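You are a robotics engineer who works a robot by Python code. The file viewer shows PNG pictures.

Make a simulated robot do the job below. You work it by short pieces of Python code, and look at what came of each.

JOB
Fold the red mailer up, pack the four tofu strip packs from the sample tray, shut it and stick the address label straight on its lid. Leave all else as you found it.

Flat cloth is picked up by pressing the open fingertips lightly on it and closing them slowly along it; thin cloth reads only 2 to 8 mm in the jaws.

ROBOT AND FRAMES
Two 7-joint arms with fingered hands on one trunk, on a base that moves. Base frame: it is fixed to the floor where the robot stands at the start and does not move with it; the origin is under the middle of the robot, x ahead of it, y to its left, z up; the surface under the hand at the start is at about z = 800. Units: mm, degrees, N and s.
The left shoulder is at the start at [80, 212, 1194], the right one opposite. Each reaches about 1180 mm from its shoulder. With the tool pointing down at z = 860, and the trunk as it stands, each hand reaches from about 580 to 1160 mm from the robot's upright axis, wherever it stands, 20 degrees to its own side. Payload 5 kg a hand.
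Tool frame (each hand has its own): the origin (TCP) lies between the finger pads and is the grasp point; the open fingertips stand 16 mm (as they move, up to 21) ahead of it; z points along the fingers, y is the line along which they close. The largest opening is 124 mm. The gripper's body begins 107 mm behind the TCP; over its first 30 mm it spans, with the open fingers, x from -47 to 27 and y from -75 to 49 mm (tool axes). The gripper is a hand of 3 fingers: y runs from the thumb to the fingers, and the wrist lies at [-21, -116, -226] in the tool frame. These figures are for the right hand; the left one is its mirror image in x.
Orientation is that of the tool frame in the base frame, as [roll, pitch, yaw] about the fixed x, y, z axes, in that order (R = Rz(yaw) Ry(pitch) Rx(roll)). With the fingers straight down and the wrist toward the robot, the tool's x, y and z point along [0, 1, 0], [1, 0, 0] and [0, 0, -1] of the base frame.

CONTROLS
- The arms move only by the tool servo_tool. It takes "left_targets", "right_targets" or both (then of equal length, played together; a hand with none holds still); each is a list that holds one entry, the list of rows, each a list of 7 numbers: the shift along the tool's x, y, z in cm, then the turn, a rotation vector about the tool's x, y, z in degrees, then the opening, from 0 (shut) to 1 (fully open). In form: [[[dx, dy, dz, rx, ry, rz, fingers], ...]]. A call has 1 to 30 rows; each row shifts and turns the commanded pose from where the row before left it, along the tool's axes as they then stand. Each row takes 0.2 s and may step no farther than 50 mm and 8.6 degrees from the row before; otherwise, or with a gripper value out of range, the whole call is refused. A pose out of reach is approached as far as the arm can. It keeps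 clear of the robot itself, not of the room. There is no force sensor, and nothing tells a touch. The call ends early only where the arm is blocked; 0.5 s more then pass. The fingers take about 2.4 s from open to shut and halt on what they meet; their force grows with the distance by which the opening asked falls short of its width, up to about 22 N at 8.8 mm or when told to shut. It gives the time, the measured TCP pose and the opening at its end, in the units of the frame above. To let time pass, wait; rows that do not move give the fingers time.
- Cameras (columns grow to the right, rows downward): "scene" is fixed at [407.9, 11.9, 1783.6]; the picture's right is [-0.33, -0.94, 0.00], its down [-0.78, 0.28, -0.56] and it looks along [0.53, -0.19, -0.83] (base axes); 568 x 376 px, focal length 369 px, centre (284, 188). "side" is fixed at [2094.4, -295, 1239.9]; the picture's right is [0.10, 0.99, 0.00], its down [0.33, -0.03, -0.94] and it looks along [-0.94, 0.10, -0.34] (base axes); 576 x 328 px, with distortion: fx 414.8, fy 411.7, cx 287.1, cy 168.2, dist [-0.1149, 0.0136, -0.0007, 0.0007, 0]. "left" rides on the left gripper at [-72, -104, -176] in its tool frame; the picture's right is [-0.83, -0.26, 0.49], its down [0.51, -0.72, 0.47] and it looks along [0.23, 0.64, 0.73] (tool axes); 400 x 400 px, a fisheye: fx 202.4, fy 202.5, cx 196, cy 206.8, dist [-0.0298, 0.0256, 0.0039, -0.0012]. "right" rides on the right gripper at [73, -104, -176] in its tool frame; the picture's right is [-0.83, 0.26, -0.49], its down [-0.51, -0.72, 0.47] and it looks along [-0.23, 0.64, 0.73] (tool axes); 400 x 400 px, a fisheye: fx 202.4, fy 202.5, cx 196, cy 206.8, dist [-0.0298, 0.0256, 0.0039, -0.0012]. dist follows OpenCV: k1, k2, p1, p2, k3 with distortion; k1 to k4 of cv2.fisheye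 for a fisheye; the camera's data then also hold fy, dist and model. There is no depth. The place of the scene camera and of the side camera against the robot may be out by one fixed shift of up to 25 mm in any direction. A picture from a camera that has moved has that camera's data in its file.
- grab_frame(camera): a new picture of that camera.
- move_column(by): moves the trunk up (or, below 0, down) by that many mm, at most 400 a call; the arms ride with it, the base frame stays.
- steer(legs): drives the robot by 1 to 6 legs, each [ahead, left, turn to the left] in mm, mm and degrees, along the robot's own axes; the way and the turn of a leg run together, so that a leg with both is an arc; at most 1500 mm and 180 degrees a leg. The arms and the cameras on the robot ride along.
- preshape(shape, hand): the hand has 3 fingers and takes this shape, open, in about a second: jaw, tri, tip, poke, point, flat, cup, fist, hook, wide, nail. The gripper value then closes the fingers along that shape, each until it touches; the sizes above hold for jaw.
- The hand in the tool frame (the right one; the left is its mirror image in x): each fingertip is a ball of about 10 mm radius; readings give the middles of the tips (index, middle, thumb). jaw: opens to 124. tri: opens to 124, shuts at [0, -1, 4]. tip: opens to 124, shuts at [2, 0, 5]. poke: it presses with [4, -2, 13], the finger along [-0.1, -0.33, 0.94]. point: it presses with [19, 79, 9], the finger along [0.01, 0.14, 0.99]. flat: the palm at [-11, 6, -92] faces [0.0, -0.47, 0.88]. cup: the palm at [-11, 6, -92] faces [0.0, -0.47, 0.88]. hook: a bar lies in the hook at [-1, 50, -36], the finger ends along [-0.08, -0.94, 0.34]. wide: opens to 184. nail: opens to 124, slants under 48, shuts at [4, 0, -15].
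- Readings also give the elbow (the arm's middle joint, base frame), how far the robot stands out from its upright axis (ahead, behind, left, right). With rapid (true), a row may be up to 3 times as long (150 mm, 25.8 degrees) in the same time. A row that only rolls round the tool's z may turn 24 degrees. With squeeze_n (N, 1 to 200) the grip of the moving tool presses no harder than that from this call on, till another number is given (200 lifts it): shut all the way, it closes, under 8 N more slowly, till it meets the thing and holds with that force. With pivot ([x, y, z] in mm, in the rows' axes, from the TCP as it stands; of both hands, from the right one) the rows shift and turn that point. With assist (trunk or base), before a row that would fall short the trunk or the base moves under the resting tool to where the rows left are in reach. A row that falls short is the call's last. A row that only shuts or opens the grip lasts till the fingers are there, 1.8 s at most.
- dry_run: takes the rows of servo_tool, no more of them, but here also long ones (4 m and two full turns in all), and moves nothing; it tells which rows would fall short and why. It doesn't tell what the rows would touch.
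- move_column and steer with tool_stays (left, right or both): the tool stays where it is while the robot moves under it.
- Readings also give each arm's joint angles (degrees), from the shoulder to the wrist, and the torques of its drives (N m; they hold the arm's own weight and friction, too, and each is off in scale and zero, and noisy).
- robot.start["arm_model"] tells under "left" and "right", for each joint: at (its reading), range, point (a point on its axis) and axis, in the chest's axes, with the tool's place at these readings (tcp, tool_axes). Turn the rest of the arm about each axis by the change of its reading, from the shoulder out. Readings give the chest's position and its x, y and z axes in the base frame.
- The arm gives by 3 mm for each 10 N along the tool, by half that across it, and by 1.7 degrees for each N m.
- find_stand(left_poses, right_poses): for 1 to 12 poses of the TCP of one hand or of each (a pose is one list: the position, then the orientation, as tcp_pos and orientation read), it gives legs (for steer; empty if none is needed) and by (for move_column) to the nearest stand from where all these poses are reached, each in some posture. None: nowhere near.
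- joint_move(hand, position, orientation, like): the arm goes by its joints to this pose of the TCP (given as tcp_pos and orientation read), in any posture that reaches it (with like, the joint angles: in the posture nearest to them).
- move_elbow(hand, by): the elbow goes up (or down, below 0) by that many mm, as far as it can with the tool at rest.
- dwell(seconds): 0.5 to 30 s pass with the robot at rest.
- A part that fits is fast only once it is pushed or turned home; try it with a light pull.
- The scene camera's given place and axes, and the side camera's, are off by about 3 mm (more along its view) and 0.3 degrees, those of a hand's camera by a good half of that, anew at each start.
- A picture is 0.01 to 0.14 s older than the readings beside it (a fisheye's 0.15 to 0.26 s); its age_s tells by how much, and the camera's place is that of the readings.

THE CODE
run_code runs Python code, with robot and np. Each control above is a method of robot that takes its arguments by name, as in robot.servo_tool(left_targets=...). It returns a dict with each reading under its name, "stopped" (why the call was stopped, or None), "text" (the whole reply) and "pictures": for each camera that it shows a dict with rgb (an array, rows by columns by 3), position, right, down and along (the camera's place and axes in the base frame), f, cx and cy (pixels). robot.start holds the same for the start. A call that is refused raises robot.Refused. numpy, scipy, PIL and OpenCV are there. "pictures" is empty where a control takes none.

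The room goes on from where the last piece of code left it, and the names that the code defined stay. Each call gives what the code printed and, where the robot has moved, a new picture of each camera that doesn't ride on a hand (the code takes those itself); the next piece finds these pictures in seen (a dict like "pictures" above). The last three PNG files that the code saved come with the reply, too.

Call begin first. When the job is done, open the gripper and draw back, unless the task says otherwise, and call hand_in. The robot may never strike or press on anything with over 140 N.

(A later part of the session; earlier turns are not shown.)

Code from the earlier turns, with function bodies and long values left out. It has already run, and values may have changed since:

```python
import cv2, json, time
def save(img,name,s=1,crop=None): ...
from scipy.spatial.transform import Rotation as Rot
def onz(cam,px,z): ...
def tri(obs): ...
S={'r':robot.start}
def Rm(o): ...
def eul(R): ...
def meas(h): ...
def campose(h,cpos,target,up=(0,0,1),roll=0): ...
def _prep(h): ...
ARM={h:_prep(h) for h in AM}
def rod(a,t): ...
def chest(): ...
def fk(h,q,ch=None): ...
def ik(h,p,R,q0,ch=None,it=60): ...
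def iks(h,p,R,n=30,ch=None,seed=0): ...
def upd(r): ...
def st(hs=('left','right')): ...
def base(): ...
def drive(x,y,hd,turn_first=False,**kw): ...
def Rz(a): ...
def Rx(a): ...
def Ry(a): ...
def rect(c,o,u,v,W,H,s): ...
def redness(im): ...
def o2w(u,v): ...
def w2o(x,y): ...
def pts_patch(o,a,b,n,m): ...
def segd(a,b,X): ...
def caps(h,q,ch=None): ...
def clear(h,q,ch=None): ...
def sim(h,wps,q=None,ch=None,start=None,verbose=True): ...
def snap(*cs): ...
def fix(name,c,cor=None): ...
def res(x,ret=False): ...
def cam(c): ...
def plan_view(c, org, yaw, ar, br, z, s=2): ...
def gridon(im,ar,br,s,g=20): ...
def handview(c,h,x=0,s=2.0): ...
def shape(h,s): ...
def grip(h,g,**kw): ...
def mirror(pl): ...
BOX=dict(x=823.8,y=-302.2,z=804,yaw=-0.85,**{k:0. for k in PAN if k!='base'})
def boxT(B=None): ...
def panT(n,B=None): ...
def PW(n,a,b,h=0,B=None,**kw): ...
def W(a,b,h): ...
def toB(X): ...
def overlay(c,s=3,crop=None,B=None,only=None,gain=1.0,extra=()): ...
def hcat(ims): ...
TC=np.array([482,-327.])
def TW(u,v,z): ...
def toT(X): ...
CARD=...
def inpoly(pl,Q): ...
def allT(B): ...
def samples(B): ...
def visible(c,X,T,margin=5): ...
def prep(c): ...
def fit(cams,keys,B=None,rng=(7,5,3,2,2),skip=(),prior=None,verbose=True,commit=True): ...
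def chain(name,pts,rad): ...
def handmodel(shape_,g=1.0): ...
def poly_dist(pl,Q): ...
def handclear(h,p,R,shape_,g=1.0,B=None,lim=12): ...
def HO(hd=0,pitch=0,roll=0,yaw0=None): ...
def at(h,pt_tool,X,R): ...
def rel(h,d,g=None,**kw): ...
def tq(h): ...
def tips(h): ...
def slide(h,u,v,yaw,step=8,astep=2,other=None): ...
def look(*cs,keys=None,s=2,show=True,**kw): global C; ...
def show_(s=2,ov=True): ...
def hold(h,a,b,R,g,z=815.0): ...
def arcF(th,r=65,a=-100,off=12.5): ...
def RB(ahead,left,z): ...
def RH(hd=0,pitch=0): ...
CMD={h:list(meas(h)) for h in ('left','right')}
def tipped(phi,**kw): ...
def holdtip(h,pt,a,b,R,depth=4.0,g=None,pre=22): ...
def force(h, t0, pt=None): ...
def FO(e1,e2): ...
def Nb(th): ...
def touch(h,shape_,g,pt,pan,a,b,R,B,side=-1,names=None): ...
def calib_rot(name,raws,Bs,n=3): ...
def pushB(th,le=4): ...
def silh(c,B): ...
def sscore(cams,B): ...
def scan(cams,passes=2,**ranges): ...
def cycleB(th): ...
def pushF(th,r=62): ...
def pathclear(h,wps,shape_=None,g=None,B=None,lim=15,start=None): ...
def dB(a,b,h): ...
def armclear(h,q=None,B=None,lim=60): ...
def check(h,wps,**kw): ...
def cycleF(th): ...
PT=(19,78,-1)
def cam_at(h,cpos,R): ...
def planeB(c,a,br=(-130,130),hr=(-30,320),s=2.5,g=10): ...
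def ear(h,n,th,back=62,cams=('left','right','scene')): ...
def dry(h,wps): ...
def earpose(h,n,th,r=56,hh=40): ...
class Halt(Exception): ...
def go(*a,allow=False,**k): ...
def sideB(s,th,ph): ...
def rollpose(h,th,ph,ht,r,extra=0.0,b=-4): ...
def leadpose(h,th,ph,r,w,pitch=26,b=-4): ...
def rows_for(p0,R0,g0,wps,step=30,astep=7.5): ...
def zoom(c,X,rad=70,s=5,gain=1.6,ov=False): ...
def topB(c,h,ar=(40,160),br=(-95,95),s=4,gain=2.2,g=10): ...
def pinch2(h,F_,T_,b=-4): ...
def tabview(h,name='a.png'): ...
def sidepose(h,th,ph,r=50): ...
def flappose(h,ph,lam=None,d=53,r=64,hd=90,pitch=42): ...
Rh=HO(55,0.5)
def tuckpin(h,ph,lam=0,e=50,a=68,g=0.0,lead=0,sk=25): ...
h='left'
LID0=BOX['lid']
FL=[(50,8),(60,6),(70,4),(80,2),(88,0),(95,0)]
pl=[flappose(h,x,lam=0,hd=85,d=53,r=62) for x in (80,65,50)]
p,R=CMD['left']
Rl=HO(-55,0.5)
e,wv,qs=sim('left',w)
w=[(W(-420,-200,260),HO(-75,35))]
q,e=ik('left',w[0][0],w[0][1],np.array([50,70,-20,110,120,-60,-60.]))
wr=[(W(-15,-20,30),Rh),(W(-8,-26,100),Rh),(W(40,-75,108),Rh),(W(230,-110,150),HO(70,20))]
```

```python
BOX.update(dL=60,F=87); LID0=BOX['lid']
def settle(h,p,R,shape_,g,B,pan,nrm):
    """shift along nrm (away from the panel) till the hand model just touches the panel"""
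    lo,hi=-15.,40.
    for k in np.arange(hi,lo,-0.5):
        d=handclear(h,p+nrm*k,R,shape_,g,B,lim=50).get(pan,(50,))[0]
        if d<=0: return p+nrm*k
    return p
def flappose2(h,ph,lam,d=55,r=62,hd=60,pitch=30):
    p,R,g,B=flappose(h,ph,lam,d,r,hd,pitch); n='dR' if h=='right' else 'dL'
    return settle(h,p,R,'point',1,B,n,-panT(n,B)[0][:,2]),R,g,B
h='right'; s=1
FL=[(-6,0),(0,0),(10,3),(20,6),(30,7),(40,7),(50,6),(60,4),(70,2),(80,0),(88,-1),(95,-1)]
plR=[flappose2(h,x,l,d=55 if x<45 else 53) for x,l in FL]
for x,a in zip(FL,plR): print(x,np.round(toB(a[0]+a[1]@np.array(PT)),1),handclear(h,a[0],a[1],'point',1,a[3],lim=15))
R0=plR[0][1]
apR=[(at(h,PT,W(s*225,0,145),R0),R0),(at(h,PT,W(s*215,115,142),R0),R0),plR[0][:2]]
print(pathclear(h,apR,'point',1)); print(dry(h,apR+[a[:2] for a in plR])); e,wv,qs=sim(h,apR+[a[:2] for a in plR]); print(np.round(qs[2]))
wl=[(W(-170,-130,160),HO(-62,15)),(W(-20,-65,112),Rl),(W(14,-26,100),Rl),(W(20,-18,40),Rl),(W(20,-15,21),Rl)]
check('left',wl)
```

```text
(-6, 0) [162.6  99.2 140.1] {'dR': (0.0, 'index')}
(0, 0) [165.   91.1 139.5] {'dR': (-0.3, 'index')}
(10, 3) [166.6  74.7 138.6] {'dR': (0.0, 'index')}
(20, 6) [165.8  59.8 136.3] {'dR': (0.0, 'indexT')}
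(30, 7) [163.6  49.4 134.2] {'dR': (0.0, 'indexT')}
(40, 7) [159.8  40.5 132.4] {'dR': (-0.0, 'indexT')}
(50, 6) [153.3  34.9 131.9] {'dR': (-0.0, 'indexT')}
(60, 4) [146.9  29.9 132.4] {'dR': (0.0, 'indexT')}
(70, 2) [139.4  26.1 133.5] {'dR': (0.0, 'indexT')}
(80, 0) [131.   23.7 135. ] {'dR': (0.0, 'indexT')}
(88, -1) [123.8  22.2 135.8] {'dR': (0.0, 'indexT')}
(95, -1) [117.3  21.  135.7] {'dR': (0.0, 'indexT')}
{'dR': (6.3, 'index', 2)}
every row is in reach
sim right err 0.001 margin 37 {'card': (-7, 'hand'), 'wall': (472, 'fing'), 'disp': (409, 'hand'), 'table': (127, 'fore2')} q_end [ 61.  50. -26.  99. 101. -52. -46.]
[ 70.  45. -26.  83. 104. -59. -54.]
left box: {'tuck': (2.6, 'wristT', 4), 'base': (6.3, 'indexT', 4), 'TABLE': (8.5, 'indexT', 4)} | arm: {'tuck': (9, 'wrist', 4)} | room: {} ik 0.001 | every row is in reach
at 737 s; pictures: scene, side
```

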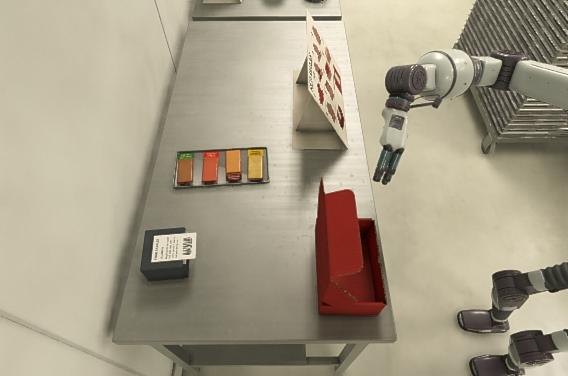

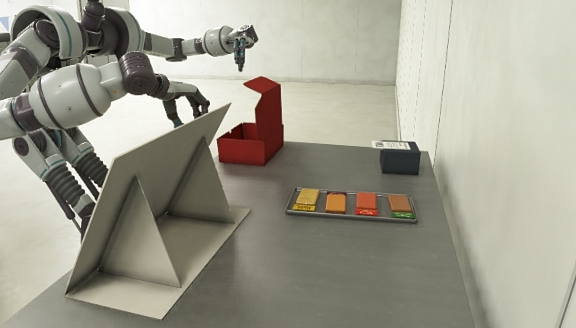

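```python
plR=[flappose2(h,x,l,d=55 if x<45 else 53,hd=np.interp(x,[0,40],[50,65])) for x,l in FL[1:]]
for x,a in zip(FL[1:],plR): print(x,np.round(toB(a[0]+a[1]@np.array(PT)),1),handclear(h,a[0],a[1],'point',1,a[3],lim=15))
R0=plR[0][1]
apR=[(at(h,PT,W(235,0,145),R0),R0),(at(h,PT,W(215,70,142),R0),R0),(at(h,PT,W(178,106,140),R0),R0),plR[0][:2]]
print(pathclear(h,apR[:3],'point',1)); print(dry(h,apR+[a[:2] for a in plR])); e,wv,qs=sim(h,apR+[a[:2] for a in plR]); print([clear(h,q)['card'] for q in qs]); print(CARD[[0,-1]], np.round([toT(c) for c in CARD[::max(1,len(CARD)//12)]]))
```

```text
(0, 0) [165.   95.6 139.8] {'dR': (-0.1, 'index')}
(10, 3) [166.9  76.1 138.7] {'dR': (-0.3, 'index')}
(20, 6) [165.8  59.8 136.3] {'dR': (0.0, 'indexT')}
(30, 7) [163.6  49.4 134.2] {'dR': (0.0, 'indexT')}
(40, 7) [159.8  40.5 132.4] {'dR': (-0.0, 'indexT')}
(50, 6) [153.3  34.9 131.9] {'dR': (-0.0, 'indexT')}
(60, 4) [146.9  29.9 132.4] {'dR': (0.0, 'indexT')}
(70, 2) [139.4  26.1 133.5] {'dR': (0.0, 'indexT')}
(80, 0) [131.   23.7 135. ] {'dR': (0.0, 'indexT')}
(88, -1) [123.8  22.2 135.8] {'dR': (0.0, 'indexT')}
(95, -1) [117.3  21.  135.7] {'dR': (0.0, 'indexT')}
{'dR': (11.6, 'indexT', 2)}
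every row is in reach
sim right err 0.000 margin 35 {'card': (51, 'wrist'), 'wall': (487, 'fing'), 'disp': (425, 'hand'), 'table': (131, 'fore2')} q_end [ 63.  48. -26.  95. 105. -57. -52.]
[(88, 'thumb'), (56, 'hand'), (54, 'hand'), (69, 'wrist'), (69, 'wrist'), (68, 'hand'), (67, 'wrist'), (60, 'wrist'), (51, 'wrist'), (57, 'wrist'), (62, 'wrist'), (67, 'wrist'), (72, 'wrist'), (76, 'wrist'), (79, 'wrist')]
[[1138. -331. 1070.]
 [1545. -439.  802.]] [[ 620.  215. 1070.]
 [ 670.   94.  843.]
 [ 743.  126.  905.]
 [ 817.  159.  967.]
 [ 890.  191. 1029.]
 [ 940.   70.  802.]
 [1014.  102.  864.]
 [ 646.  246.  851.]
 [ 743.  214. 1070.]
 [ 817.  224.  997.]
 [ 891.  234.  924.]
 [ 965.  243.  851.]]
at 737 s; pictures: scene, side
```

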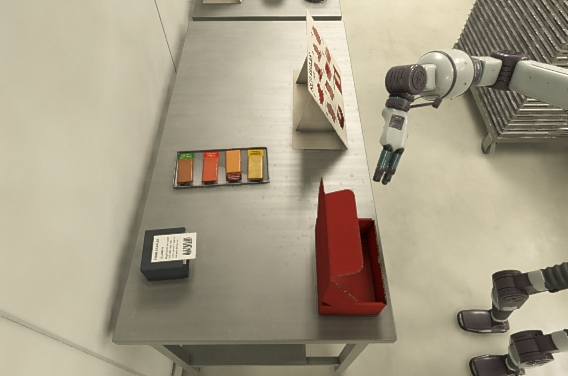

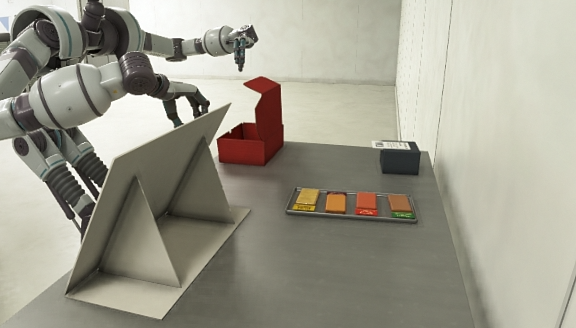

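```python
go(left=wl[:2],step=25); go(left=wl[2:4],step=12); hold('left',20,-16,Rl,0.35,z=809.5)
shape('right','point'); go(right=apR[:2],step=20)
look('left','right','scene','side',keys=['x','y','yaw','lid']); LID0=BOX['lid']; print(clear('right',np.array(S['r']['right_joint angles'])))
```

```text
left at [ 655.8 -335.6  915.4] err [ 1.7 -0.7 -0.1] ang 0.3 w 44.4 q [ 86.  33. -53. 111.  62. -76.   8.]
left at [ 707.3 -306.   844.2] err [-0.1 -2.1  0.7] ang 0.2 w 44.4 q [ 84.  27. -57. 100.  58. -70.   4.]
hold [ 19.9 -15.6  15.6] tips z [814.1 814.5 815.7] dtq [-10.    2.4  -8.2  -5.   -0.2  -1.4  -0.2]
right at [ 971.2 -333.9  904.5] err [ 0.1 -0.5 -1.1] ang 0.2 w 0.0 q [ 60.  53. -22.  94. 101. -50. -45.]
fit x=693.4(0.2) y=-280.9(0.1) yaw=-19.6(0.1) lid=4.2(0.2) n 1964 med 0.50 | T [183.9 114.1 803.5]
{'card': (56, 'hand'), 'wall': (522, 'fing'), 'disp': (472, 'hand'), 'table': (148, 'hand')}
at 752 s; pictures: scene, side, a.png, b.png
```

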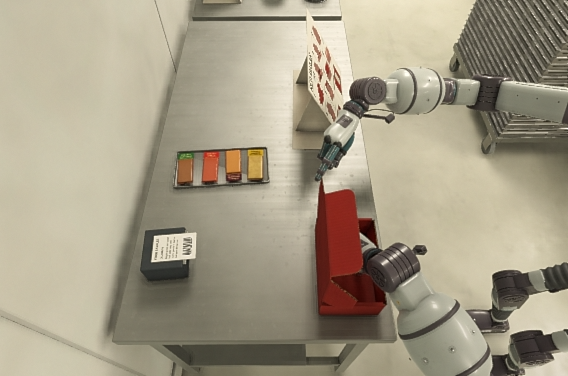

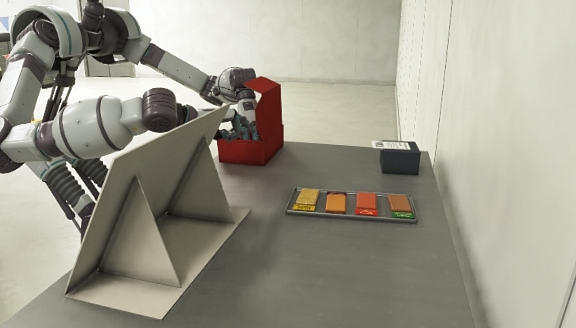

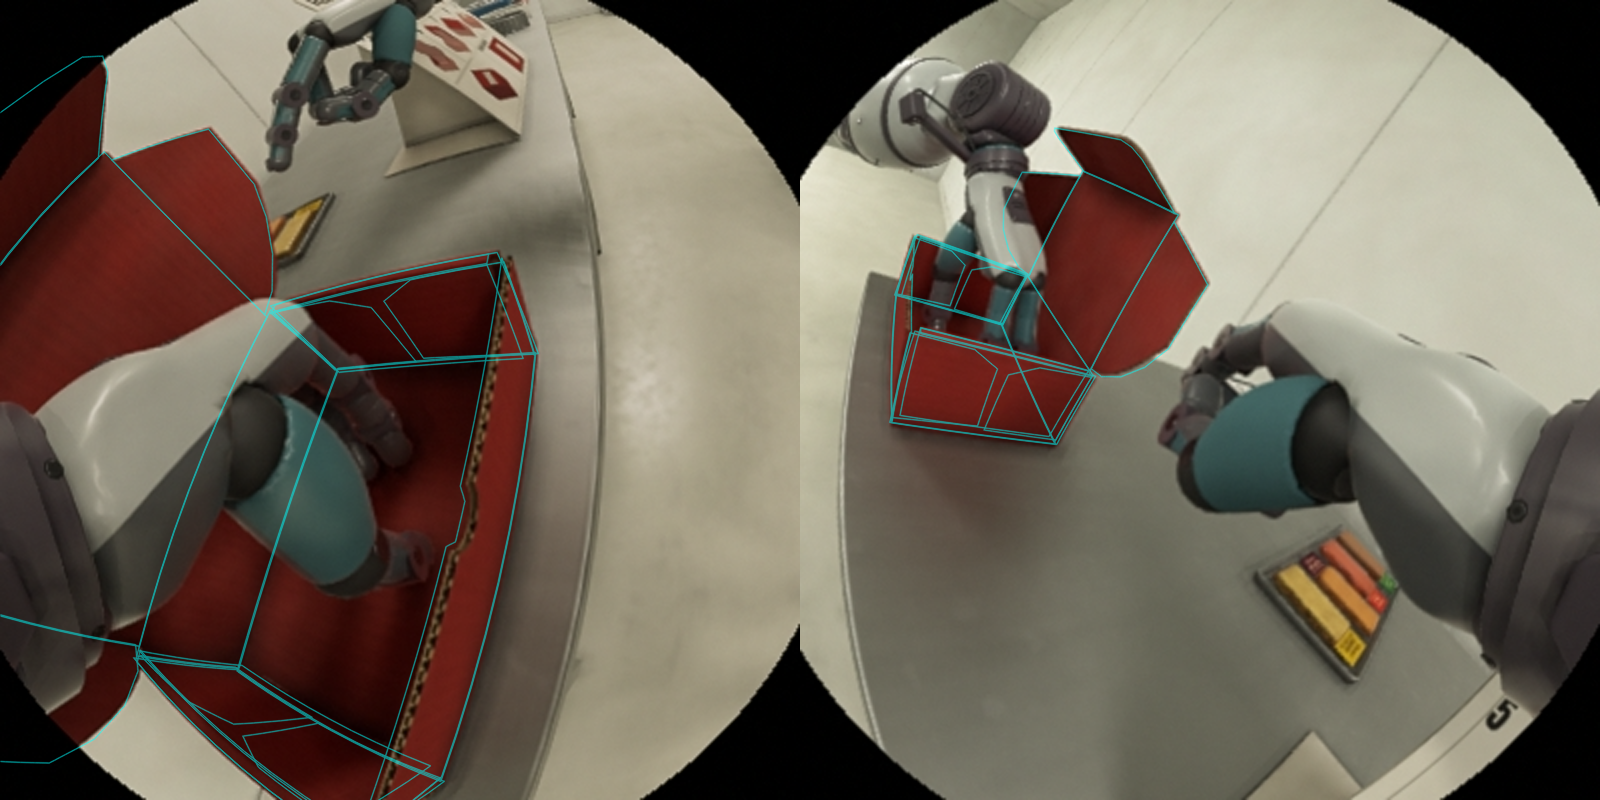

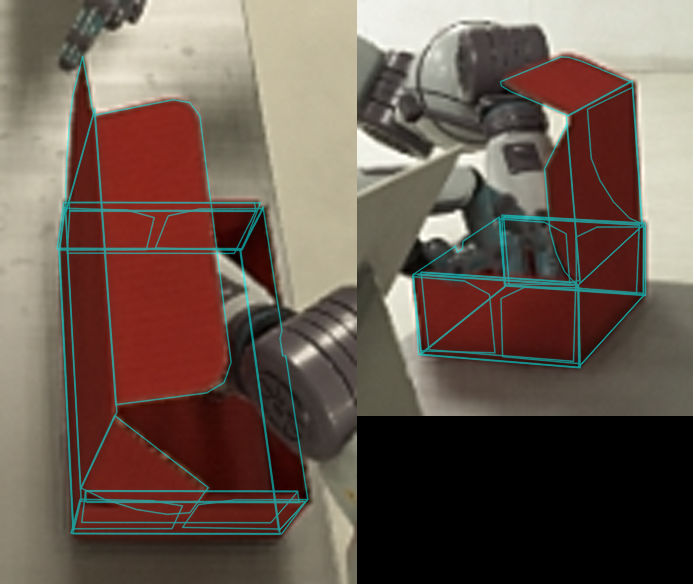

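```python
plR=[flappose2(h,x,l,d=55 if x<45 else 53,hd=np.interp(x,[0,40],[50,63])) for x,l in FL[1:]]
go(right=apR[2:3],step=10); go(right=[a[:3] for a in plR[:5]],step=5,astep=3); BOX.update(dR=36,lid=LID0+8)
look('left','right','scene','side',keys=['x','y','yaw','lid'],show=False); scan(list(C.values()),1,dR=(10,60,2)); fit(list(C.values()),['x','y','yaw','lid','dR']); show_()
```

```text
right at [ 948.9 -284.7  903.8] err [0.8 2.5 0.2] ang 0.2 w 0.0 q [ 66.  48. -26.  90.  97. -49. -43.]
right at [ 919.  -333.1  895.5] err [ 1.5 -1.2 -0.8] ang 0.5 w 0.0 q [ 63.  49. -24.  91. 106. -58. -54.]
fit x=692.2(0.2) y=-280.1(0.1) yaw=-19.8(0.1) lid=12.3(0.1) n 1978 med 0.50 | T [182.4 114.4 803.5]
scan {'dR': 34.0}
fit x=692.2(0.2) y=-280.1(0.1) yaw=-19.8(0.1) lid=12.2(0.1) dR=36.4(0.5) n 1978 med 0.50 | T [182.5 114.5 803.5]
at 758 s; pictures: scene, side, a.png, b.png
```

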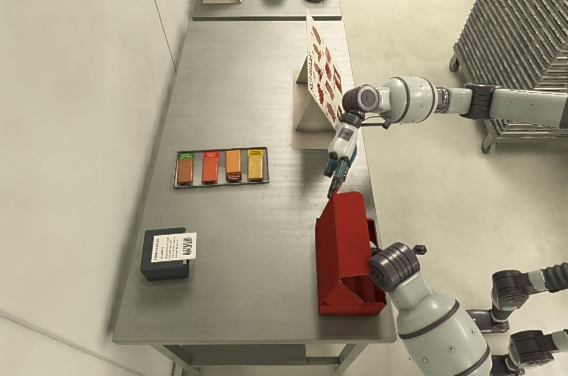

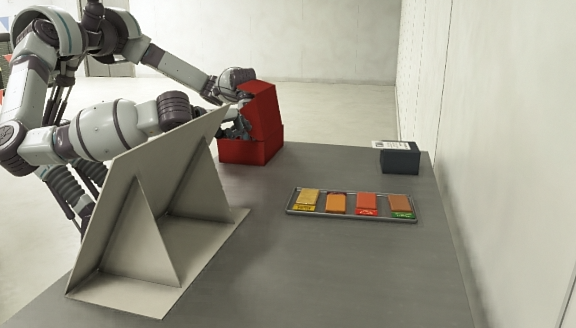

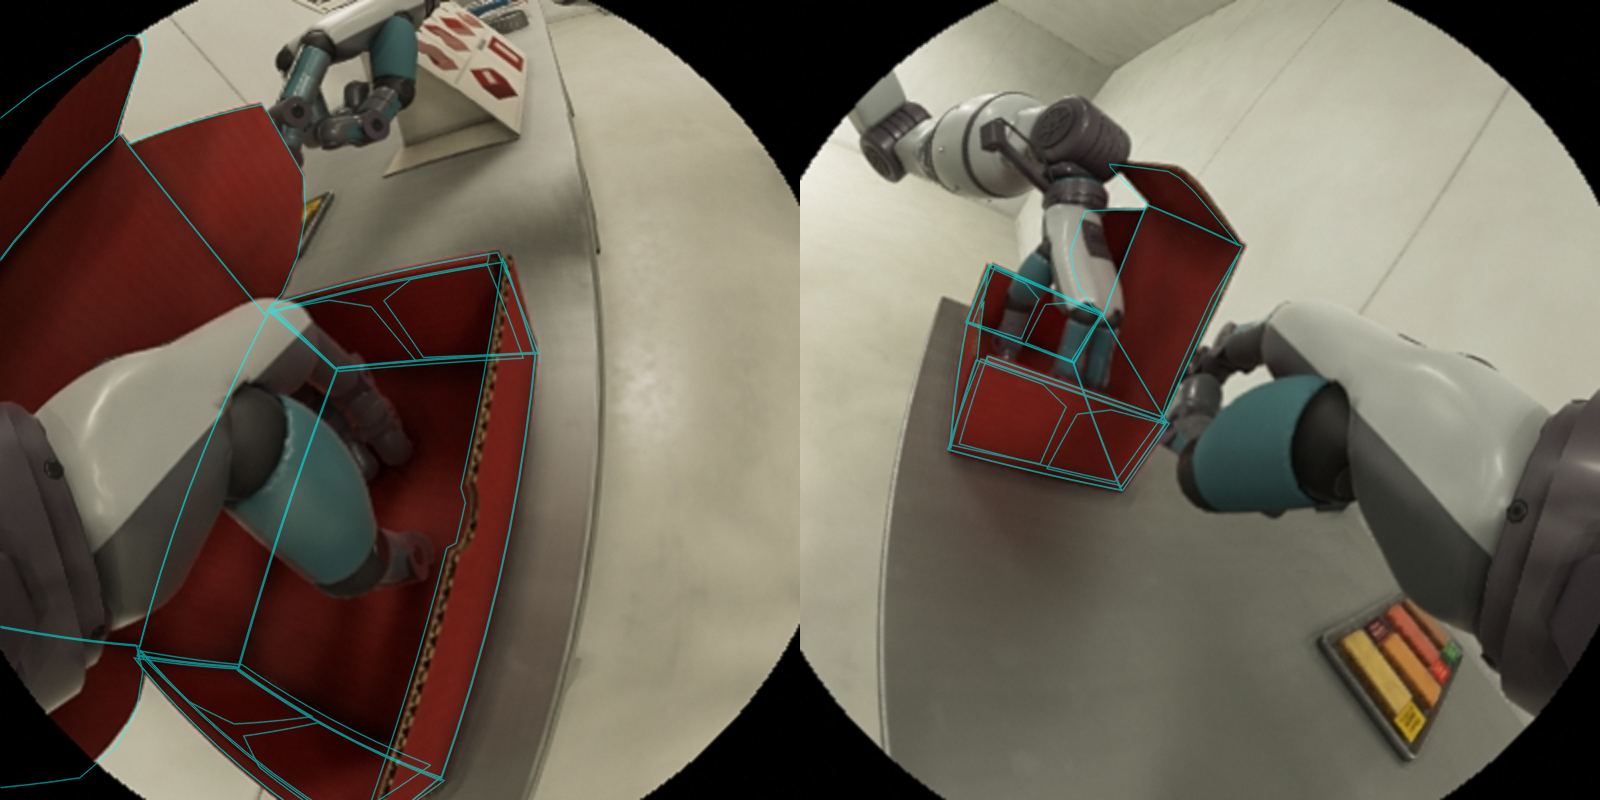

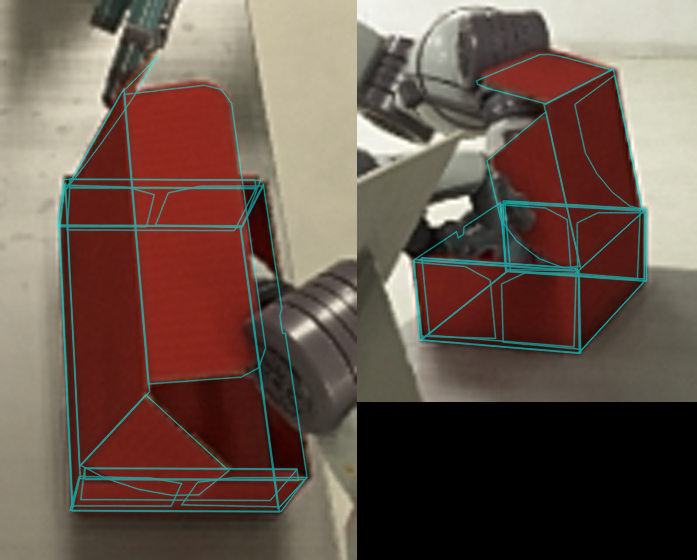

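```python
go(right=[a[:3] for a in plR[5:]],step=5,astep=3); BOX.update(dR=92,lid=LID0+1)
look('left','right','scene','side',keys=['x','y','yaw','lid'],show=False); scan(list(C.values()),1,dR=(70,110,2)); fit(list(C.values()),['x','y','yaw','lid','dR']); show_()
```

```text
right at [ 868.8 -336.2  899.3] err [-2.1 -0.2 -0.3] ang 0.2 w 0.0 q [ 62.  49. -26.  97. 103. -55. -49.]
fit x=692.4(0.2) y=-280.2(0.1) yaw=-19.9(0.1) lid=5.9(0.1) n 1933 med 0.50 | T [182.7 114.4 803.5]
scan {'dR': 100.0}
fit x=692.5(0.2) y=-280.2(0.1) yaw=-19.9(0.1) lid=5.9(0.1) dR=100.9(0.4) n 1964 med 0.50 | T [182.8 114.4 803.5]
at 761 s; pictures: scene, side, a.png, b.png
```

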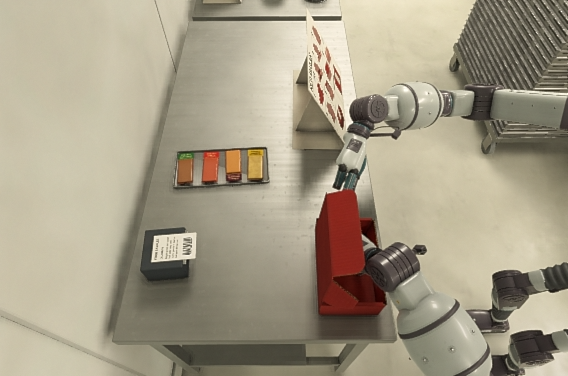

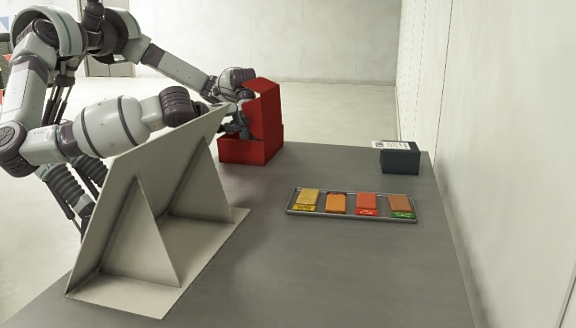

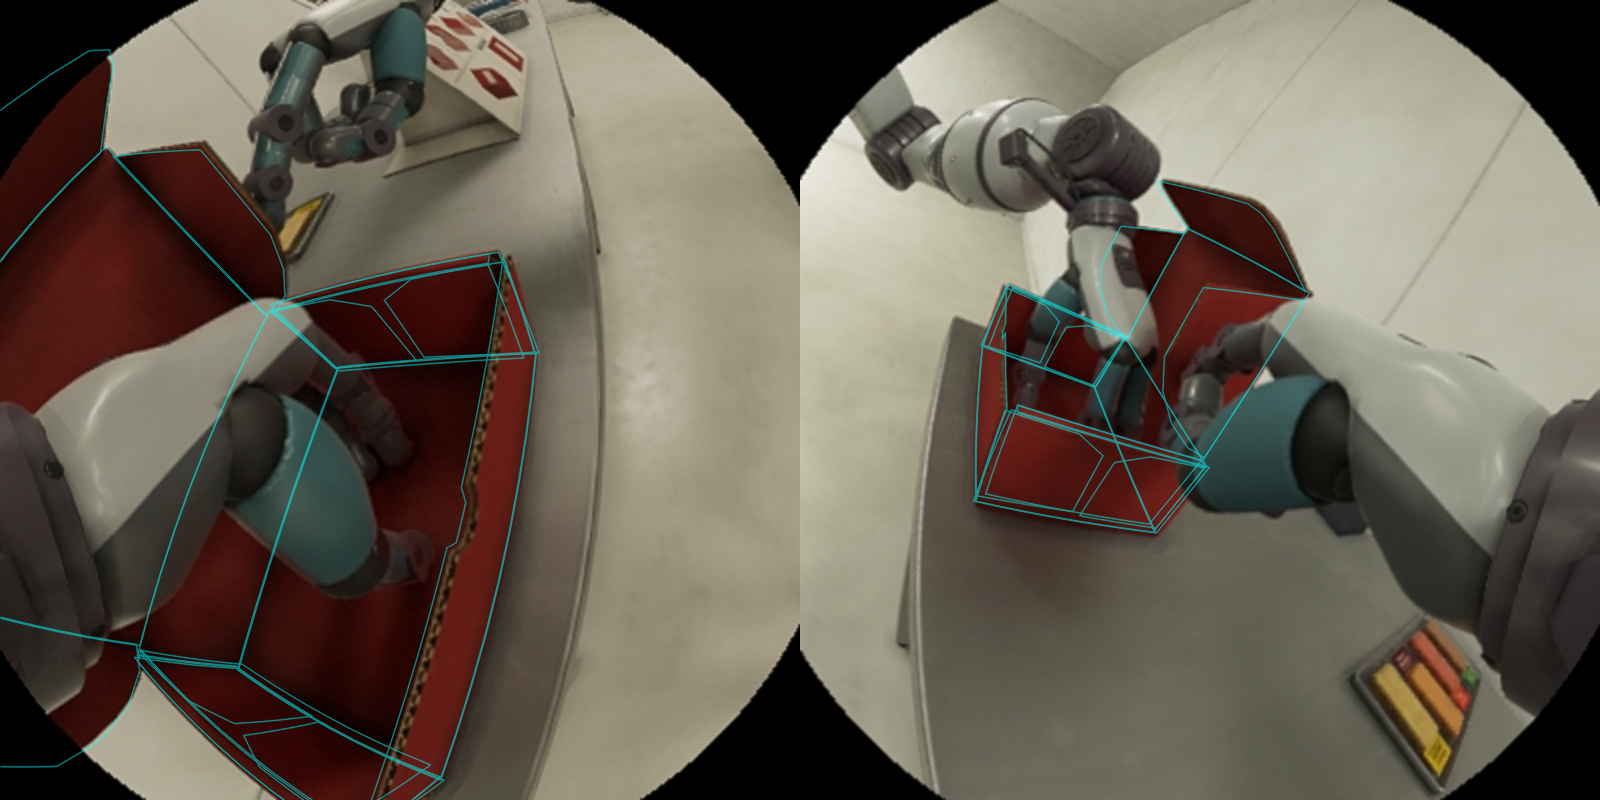

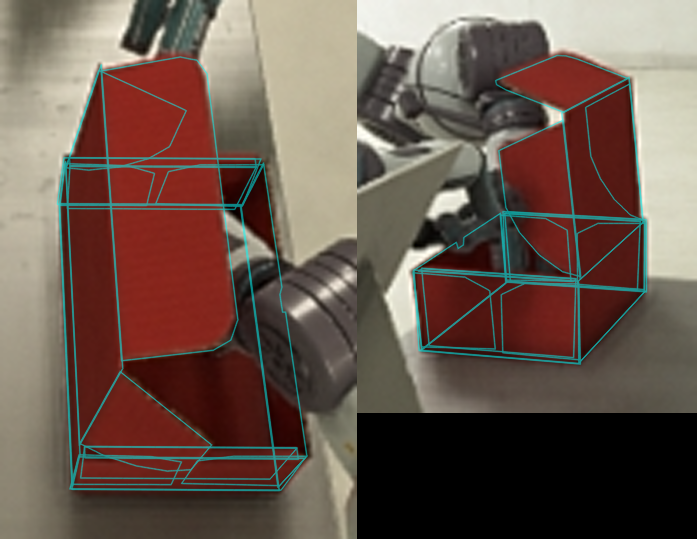

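```python
go(right=[a[:3] for a in plR[-3:-7:-1]],step=6); p,R=CMD['right']; go(right=(p+dB(45,-90,20),R),step=15); BOX.update(dR=65,lid=5)
look('left','right','scene','side',show=False); scan(list(C.values()),1,lid=(-4,10,1),dR=(50,80,2)); fit(list(C.values()),['x','y','yaw','lid','dR','tuck']); show_()
rel('left',(0,0,9))
wl=[(W(15,-20,30),Rl),(W(8,-26,100),Rl),(W(-20,-75,108),Rl),(W(-40,-140,150),HO(-45,0))]
check('left',wl); go(left=wl,step=15); st()
```

```text
right at [ 910.7 -335.9  896. ] err [ 1.3 -0.9  0.2] ang 0.2 w 118.9 q [ 63.  49. -24.  92. 106. -58. -54.]
right at [ 921.5 -433.4  917. ] err [0.3 1.5 1.2] ang 0.3 w 118.9 q [ 50.  60. -15. 104. 113. -55. -54.]
scan {'lid': 4.0, 'dR': 64.0}
fit x=692.4(0.2) y=-280.0(0.1) yaw=-19.7(0.1) lid=4.5(0.1) dR=62.9(1.3) tuck=66.3(0.4) n 2022 med 0.50 | T [182.7 114.6 803.5]
left box: {'tuck': (8.0, 'wrist', 0)} | arm: {'tuck': (15, 'wrist', 0)} | room: {} ik 0.001 | every row is in reach
left at [ 606.  -399.4  951.5] err [-1.6 -1.1 -2. ] ang 0.3 w 44.3 q [ 85.  38. -52. 126.  57. -84.  26.]
left [ 606.  -399.4  951.5] [179.7   0.1 115.2] w 44.3 jaw q [ 84.9  37.6 -51.5 125.7  57.1 -83.7  26.2] el [  92.5 -436.2  983.4]
right [ 922.6 -433.   916.2] [ 149.9   -0.1 -136.4] w 118.9 point q [ 49.5  59.6 -14.8 103.8 113.3 -55.3 -54.2] el [ 1058.  -1004.7   971.8]
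at 771 s; pictures: scene, side, a.png, b.png
```

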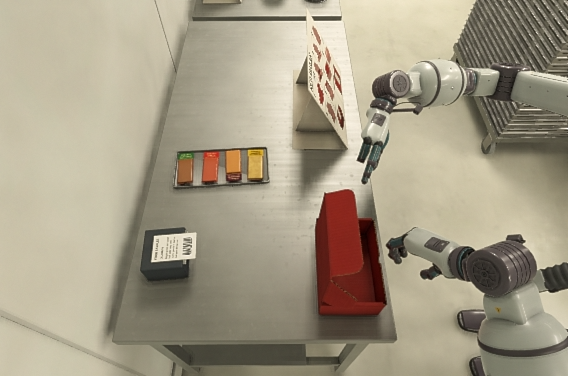

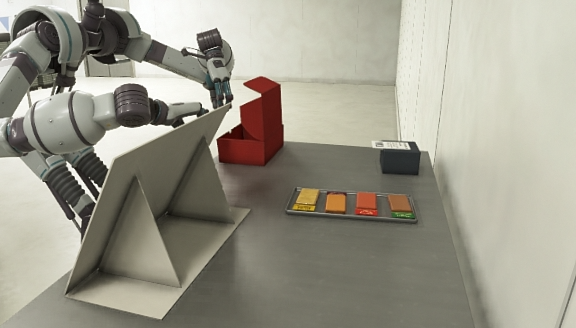

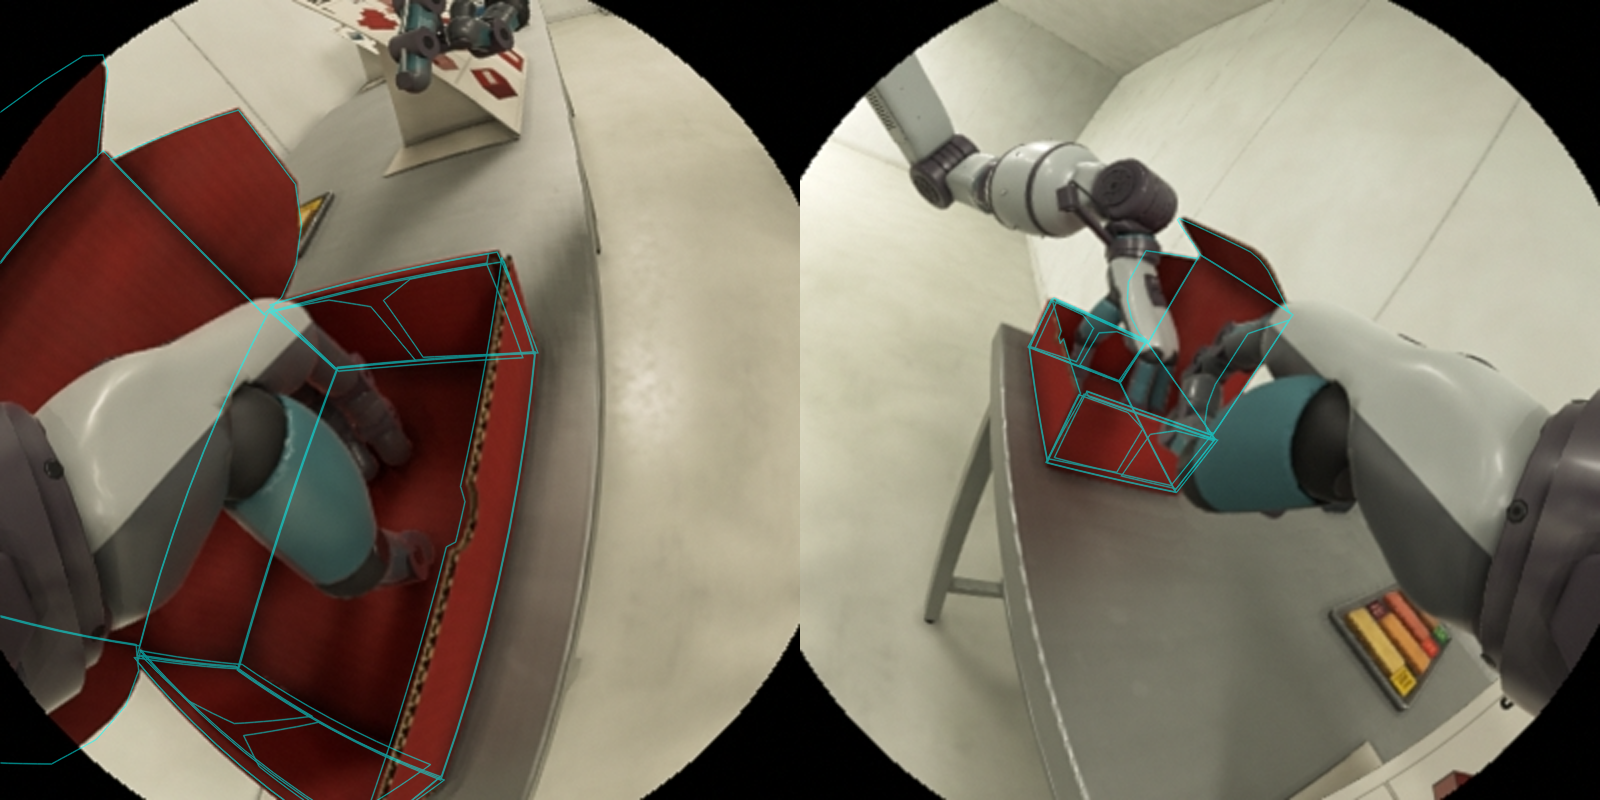

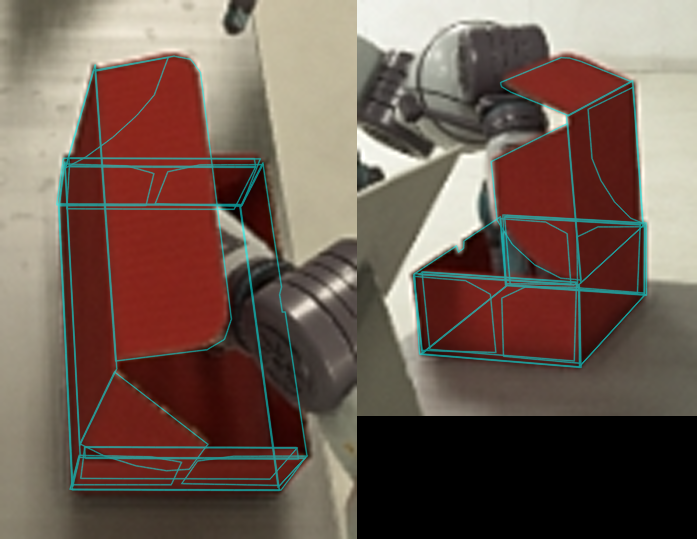

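```python
cs=C['scene']
for px in [(455,66),(488,150)]: print(px,np.round(toT(onz(cs,px,0))) if True else None)
print(ARM['left']['rng'])
save(hcat([cv2.resize(cs['rgb'][0:200,400:568],None,fx=4,fy=4,interpolation=cv2.INTER_CUBIC)]),'a.png')
def TOv(hd=0,pitch=0,roll=0): return HO(hd,pitch,roll,-19.5)
r=robot.find_stand(left_poses=[[*map(float,TW(540,v,815)),*map(float,eul(TOv(3.5)))] for v in (381,612)]); print(r['text'][:400])
```

```text
(455, 66) [ 2117. -1009.     0.]
(488, 150) [ 1294. -1001.     0.]
[[ -66.  170.]
 [ -23.  147.]
 [-147.  147.]
 [   2.  144.]
 [-164.  164.]
 [-115.  115.]
 [-172.  172.]]
legs: [[450.0, -225.0, 0.0]]
by: 0.0
at 771 s; pictures: scene, side, a.png
```

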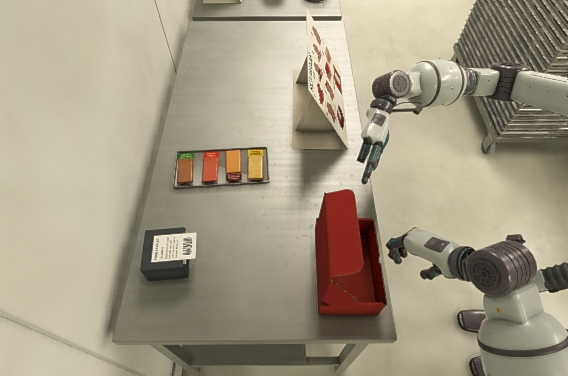

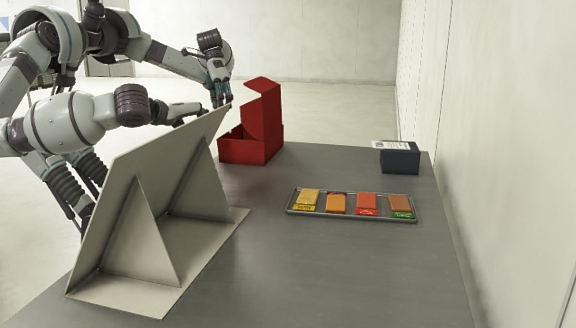

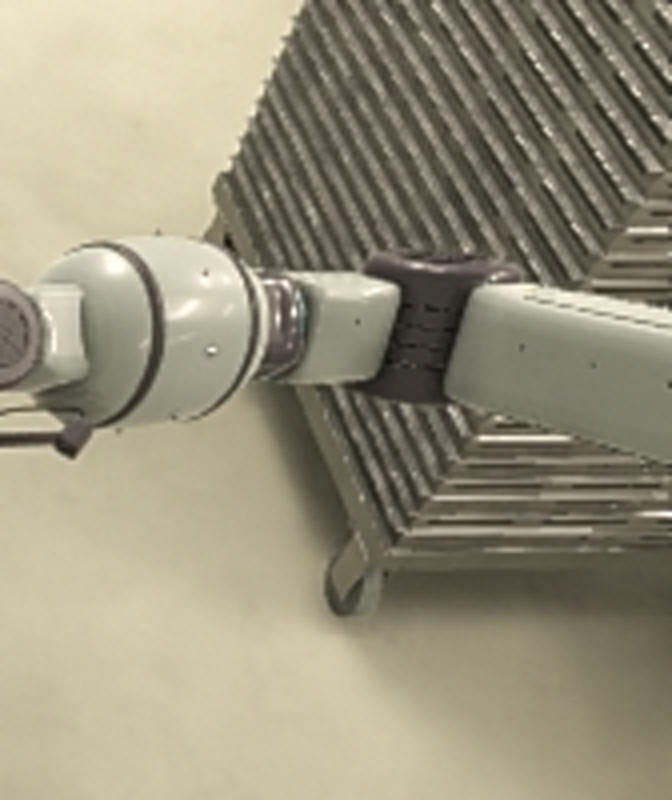

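```python
print('toe',np.round(toT(onz(cs,(458,320),30))),'base',np.round(toT([*base()[:2],0])))
def chest_at(u,v,hd=70.5):
    b=base(); c,Rc=chest(); Rd=Rz(hd-b[2]); o=TW(u,v,0); o[2]=0
    return o+Rd@(c-np.array([b[0],b[1],0])),Rd@Rc
for (u,v) in [(520,-330),(600,-330),(600,-400),(680,-330)]:
    ch=chest_at(u,v)
    for pv in (381,612):
        for q0 in ([70,30,-40,70,70,-60,-20],[100,40,-80,70,70,-60,20]):
            q,e=ik('left',TW(540,pv,815),TOv(3.5),np.array(q0,float),ch)
            print((u,v),pv,np.round(q),'%.3f'%e,'el',np.round(toT(fk('left',q,ch)[2][3])),{k:x for k,x in clear('left',q,ch).items() if k!='disp'})
```

```text
toe [ 248. -523.   30.] base [ 150. -651.    0.]
(520, -330) 381 [  69.   19.  -50.  112.   13. -100.   56.] 0.000 el [178.  64. 852.] {'card': (35, 'cam'), 'wall': (274, 'fing'), 'table': (-25, 'upper')}
(520, -330) 381 [ 99.  31. -85. 112.  34. -87.  84.] 0.000 el [  96.  157. 1043.] {'card': (35, 'cam'), 'wall': (274, 'fing'), 'table': (80, 'hand')}
(520, -330) 612 [ 86.  10. -49.  72.  19. -79.  45.] 0.001 el [252. 160. 944.] {'card': (179, 'fore2'), 'wall': (43, 'fing'), 'table': (66, 'upper')}
(520, -330) 612 [105.  18. -84.  72.  43. -68.  64.] 0.000 el [ 193.  205. 1075.] {'card': (206, 'fore2'), 'wall': (43, 'fing'), 'table': (80, 'hand')}
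(600, -330) 381 [ 67.  28. -46. 116.  18. -97.  54.] 0.000 el [189.  37. 863.] {'card': (35, 'cam'), 'wall': (274, 'fing'), 'table': (-15, 'upper')}
(600, -330) 381 [ 98.  40. -84. 116.  35. -83.  81.] 0.000 el [ 108.  118. 1054.] {'card': (35, 'cam'), 'wall': (274, 'fing'), 'table': (80, 'hand')}
(600, -330) 612 [ 84.  17. -47.  76.  23. -78.  42.] 0.000 el [273. 145. 941.] {'card': (170, 'fore2'), 'wall': (43, 'fing'), 'table': (62, 'upper')}
(600, -330) 612 [104.  26. -83.  76.  44. -66.  61.] 0.000 el [ 211.  185. 1077.] {'card': (199, 'fore2'), 'wall': (43, 'fing'), 'table': (80, 'hand')}
(600, -400) 381 [ 72.  25. -46. 106.  19. -92.  50.] 0.000 el [208.  -0. 881.] {'card': (35, 'cam'), 'wall': (274, 'fing'), 'table': (3, 'upper')}
(600, -400) 381 [100.  37. -84. 106.  37. -78.  76.] 0.000 el [ 130.   66. 1062.] {'card': (35, 'cam'), 'wall': (274, 'fing'), 'table': (80, 'hand')}
(600, -400) 612 [ 90.  12. -47.  59.  25. -71.  37.] 0.000 el [318. 109. 981.] {'card': (149, 'fore2'), 'wall': (43, 'fing'), 'table': (80, 'hand')}
(600, -400) 612 [106.  19. -82.  59.  48. -60.  52.] 0.000 el [ 269.  136. 1084.] {'card': (177, 'fore2'), 'wall': (43, 'fing'), 'table': (80, 'hand')}
(680, -330) 381 [ 65.  36. -41. 118.  23. -92.  51.] 0.000 el [204.   4. 882.] {'card': (35, 'cam'), 'wall': (274, 'fing'), 'table': (3, 'upper')}
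(680, -330) 381 [ 98.  49. -83. 118.  36. -77.  77.] 0.000 el [ 129.   69. 1069.] {'card': (35, 'cam'), 'wall': (274, 'fing'), 'table': (80, 'hand')}
(680, -330) 612 [ 83.  24. -45.  79.  27. -76.  38.] 0.000 el [300. 127. 943.] {'card': (159, 'fore2'), 'wall': (43, 'fing'), 'table': (64, 'upper')}
(680, -330) 612 [104.  33. -82.  79.  46. -63.  57.] 0.001 el [ 238.  160. 1080.] {'card': (189, 'fore2'), 'wall': (43, 'fing'), 'table': (80, 'hand')}
at 771 s; pictures: none, as the robot has not moved
```

```python
def toR(X):
    b=base(); a=np.radians(b[2]); d=np.array(X[:2])-b[:2]; return np.array([d[0]*np.cos(a)+d[1]*np.sin(a),-d[0]*np.sin(a)+d[1]*np.cos(a),X[2]])
print('right now',np.round(toR(meas('right')[0])),'left',np.round(toR(meas('left')[0])))
for tgt in [(RB(250,-430,560),RH(20,0)),(RB(220,-400,500),RH(20,-15)),(RB(260,-480,650),RH(10,0))]:
    w=[(RB(480,-380,860),RH(45,15)),tgt]; print(dry('right',w)); e,wv,qs=sim('right',w); print(np.round(toR(fk('right',qs[-1])[2][3])))
```

```text
right now [ 697. -304.  916.] left [624.   6. 952.]
every row is in reach
sim right err 0.001 margin 11 {'card': (141, 'thumb'), 'wall': (680, 'fing'), 'disp': (600, 'hand'), 'table': (151, 'hand')} q_end [-33.  34.  21. 124.  57. -32. -29.]
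[-244. -494.  990.]
every row is in reach
sim right err 0.001 margin 10 {'card': (141, 'thumb'), 'wall': (680, 'fing'), 'disp': (600, 'hand'), 'table': (151, 'hand')} q_end [-26.  37.  10. 122.  35. -44.  -9.]
[-208. -507.  956.]
every row is in reach
sim right err 0.001 margin 9 {'card': (141, 'thumb'), 'wall': (680, 'fing'), 'disp': (600, 'hand'), 'table': (151, 'hand')} q_end [-37.  31.  36. 131.  58. -39. -19.]
[-270. -478. 1012.]
at 771 s; pictures: scene, side
```

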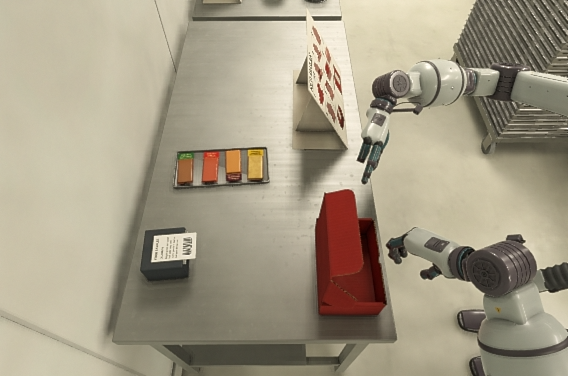

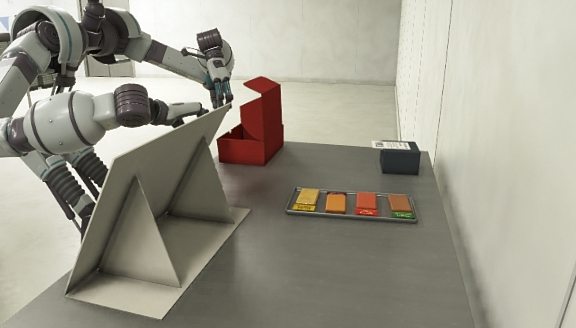

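```python
w=[(RB(480,-380,860),RH(45,15)),(RB(220,-400,500),RH(20,-15))]
go(right=w,step=35); shape('right','jaw'); grip('right',0.3)
w=[(RB(620,150,940),RH(0,0))]; check('left',w); go(left=w,step=25)
r=upd(robot.move_elbow(hand='left',by=250)); st(); print(S['r']['stands out'], np.round(toR(S['r']['left_elbow'])), np.round(toR(S['r']['right_elbow'])))
e,wv,qs=sim('left',[(RB(980,150,930),RH(3,0))],verbose=False); print(np.round(qs[-1]),e,np.round(toR(fk('left',qs[-1])[2][3])))
print(dry('left',[(RB(980,150,930),RH(3,0)),(RB(980,150,815),RH(3,0))]))
```

```text
right at [ 855.7 -916.9  500.9] err [-0.3 -2.   0.9] ang 0.6 w 118.9 q [-25.  33.  12. 122.  36. -47. -14.]
left box: {} | arm: {} | room: {} ik 0.000 | every row is in reach
left at [ 468.8 -354.2  940.6] err [-0.3  1.4  0.6] ang 0.3 w 44.3 q [  79.   48.  -47.  135.   40. -100.   62.]
left [ 470.  -354.6  940.5] [179.8  -0.3 160.6] w 44.3 jaw q [ 131.1   56.1 -106.   134.7   51.4  -75.5   85.7] el [ -26.5 -440.8 1237.3]
right [ 855.5 -916.8  500.8] [-164.9    0.6 -179.4] w 36.5 jaw q [-25.1  32.9  12.5 122.6  36.1 -47.1 -14.1] el [  783.4 -1358.6   939. ]
[695.0, 316.0, 673.0, 562.0] [ 376.  590. 1237.] [-223. -478.  939.]
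[ 125.   31. -103.   74.   67.  -57.   56.] 0.00015975683163577275 [ 513.  429. 1222.]
every row is in reach
at 785 s; pictures: scene, side
```

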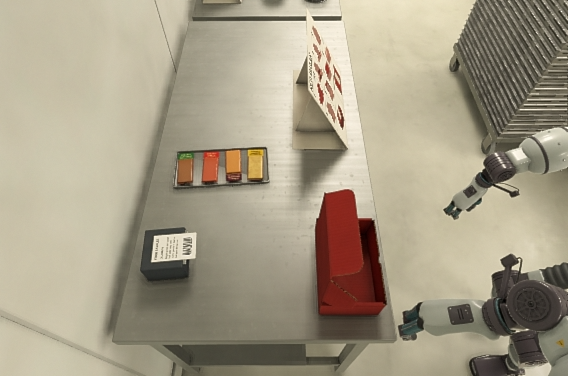

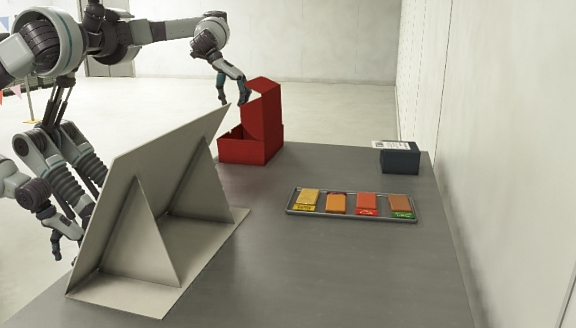

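```python
def dT(u,v,hd=70.5,**kw):
    X=TW(u,v,0); b=base(); a=np.radians(b[2]); d=X[:2]-b[:2]
    leg=[float(d[0]*np.cos(a)+d[1]*np.sin(a)),float(-d[0]*np.sin(a)+d[1]*np.cos(a)),0.]
    legs=[leg]+([[0,0,float(hd-b[2])]] if abs(hd-b[2])>1.0 else [])
    r=upd(robot.steer(legs=legs,**kw)); b=base(); print('base',np.round(toT([*b[:2],0])[:2]),b[2],[l for l in r['text'].split('\n') if 'bump' in l or 'short' in l or 'stop' in l])
def pathall(h,wps):
    # clearances all along the way
    q=np.array(S['r'][h+'_joint angles'],float); p,R=meas(h); ac={}; rm={}
    for a in wps:
        p1,R1=np.array(a[0],float),a[1]; rv=Rot.from_matrix(R.T@R1).as_rotvec(); n=max(1,int(np.linalg.norm(p1-p)/30),int(np.degrees(np.linalg.norm(rv))/6))
        for i in range(1,n+1):
            q,e=ik(h,p+(p1-p)*i/n,R@Rot.from_rotvec(rv*i/n).as_matrix(),q)
            for k,v in armclear(h,q,None,120).items():
                if k not in ac or v[0]<ac[k][0]: ac[k]=v
            for k,v in clear(h,q).items():
                if k not in rm or v[0]<rm[k][0]: rm[k]=v
        p,R=p1,R1
    print(h,'arm-box',sorted(ac.items(),key=lambda x:x[1][0])[:2],'room',rm,'hand-box',pathclear(h,wps,lim=40),'|',dry(h,wps))
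dT(610,-630)
w=[(TW(460,380,965),TOv(0))]; pathall('left',w)
```

```text
base [ 611. -623.] 70.8 []
left arm-box [('tuck', (91, 'fore2')), ('lid', (115, 'fore2'))] room {'card': (88, 'cam'), 'wall': (275, 'fing'), 'disp': (282, 'hand'), 'table': (207, 'hand')} hand-box {} | every row is in reach
at 789 s; pictures: scene, side
```

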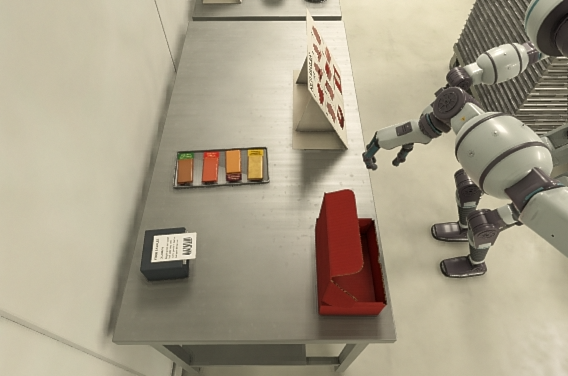

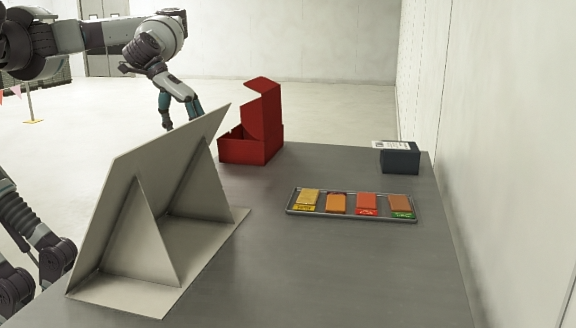

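```python
go(left=[(TW(460,360,965),TOv(0))],step=30); st()
look('left','scene','side',show=False); PK=[C['left']]; PS=[C['scene'],C['side']]
def topT(c,z,ur=(440,660),vr=(320,670),s=3,gain=1.0,g=10):
    im=plan_view(c,TC,-19.5,ur,vr,z,s); return gridon(np.clip(im*gain,0,255).astype(np.uint8),ur,vr,s,g)
save(cv2.resize(C['left']['rgb'],None,fx=2.5,fy=2.5,interpolation=cv2.INTER_CUBIC),'a.png'); print(armclear('left',lim=150), clear('left',np.array(S['r']['left_joint angles'])))
```

```text
left at [1036.8 -141.1  962.5] err [ 1.   0.2 -2.5] ang 0.1 w 44.3 q [ 127.   30. -102.   71.   70.  -57.   49.]
left [1036.8 -141.1  962.5] [179.9   0.1 160.5] w 44.3 jaw q [ 126.6   30.2 -101.6   71.    70.5  -56.7   49.3] el [ 618.9 -500.2 1230.6]
right [ 1297.7 -1051.9   501.4] [-164.9    0.6 -179.4] w 36.5 jaw q [-25.1  32.9  12.5 122.6  36.1 -47.1 -14.2] el [ 1224.4 -1491.3   941.3]
{'tuck': (89, 'fore2'), 'lid': (115, 'fore2'), 'dR': (121, 'fore2')} {'card': (96, 'cam'), 'wall': (293, 'fing'), 'disp': (293, 'hand'), 'table': (227, 'hand')}
at 793 s; pictures: scene, side, a.png
```

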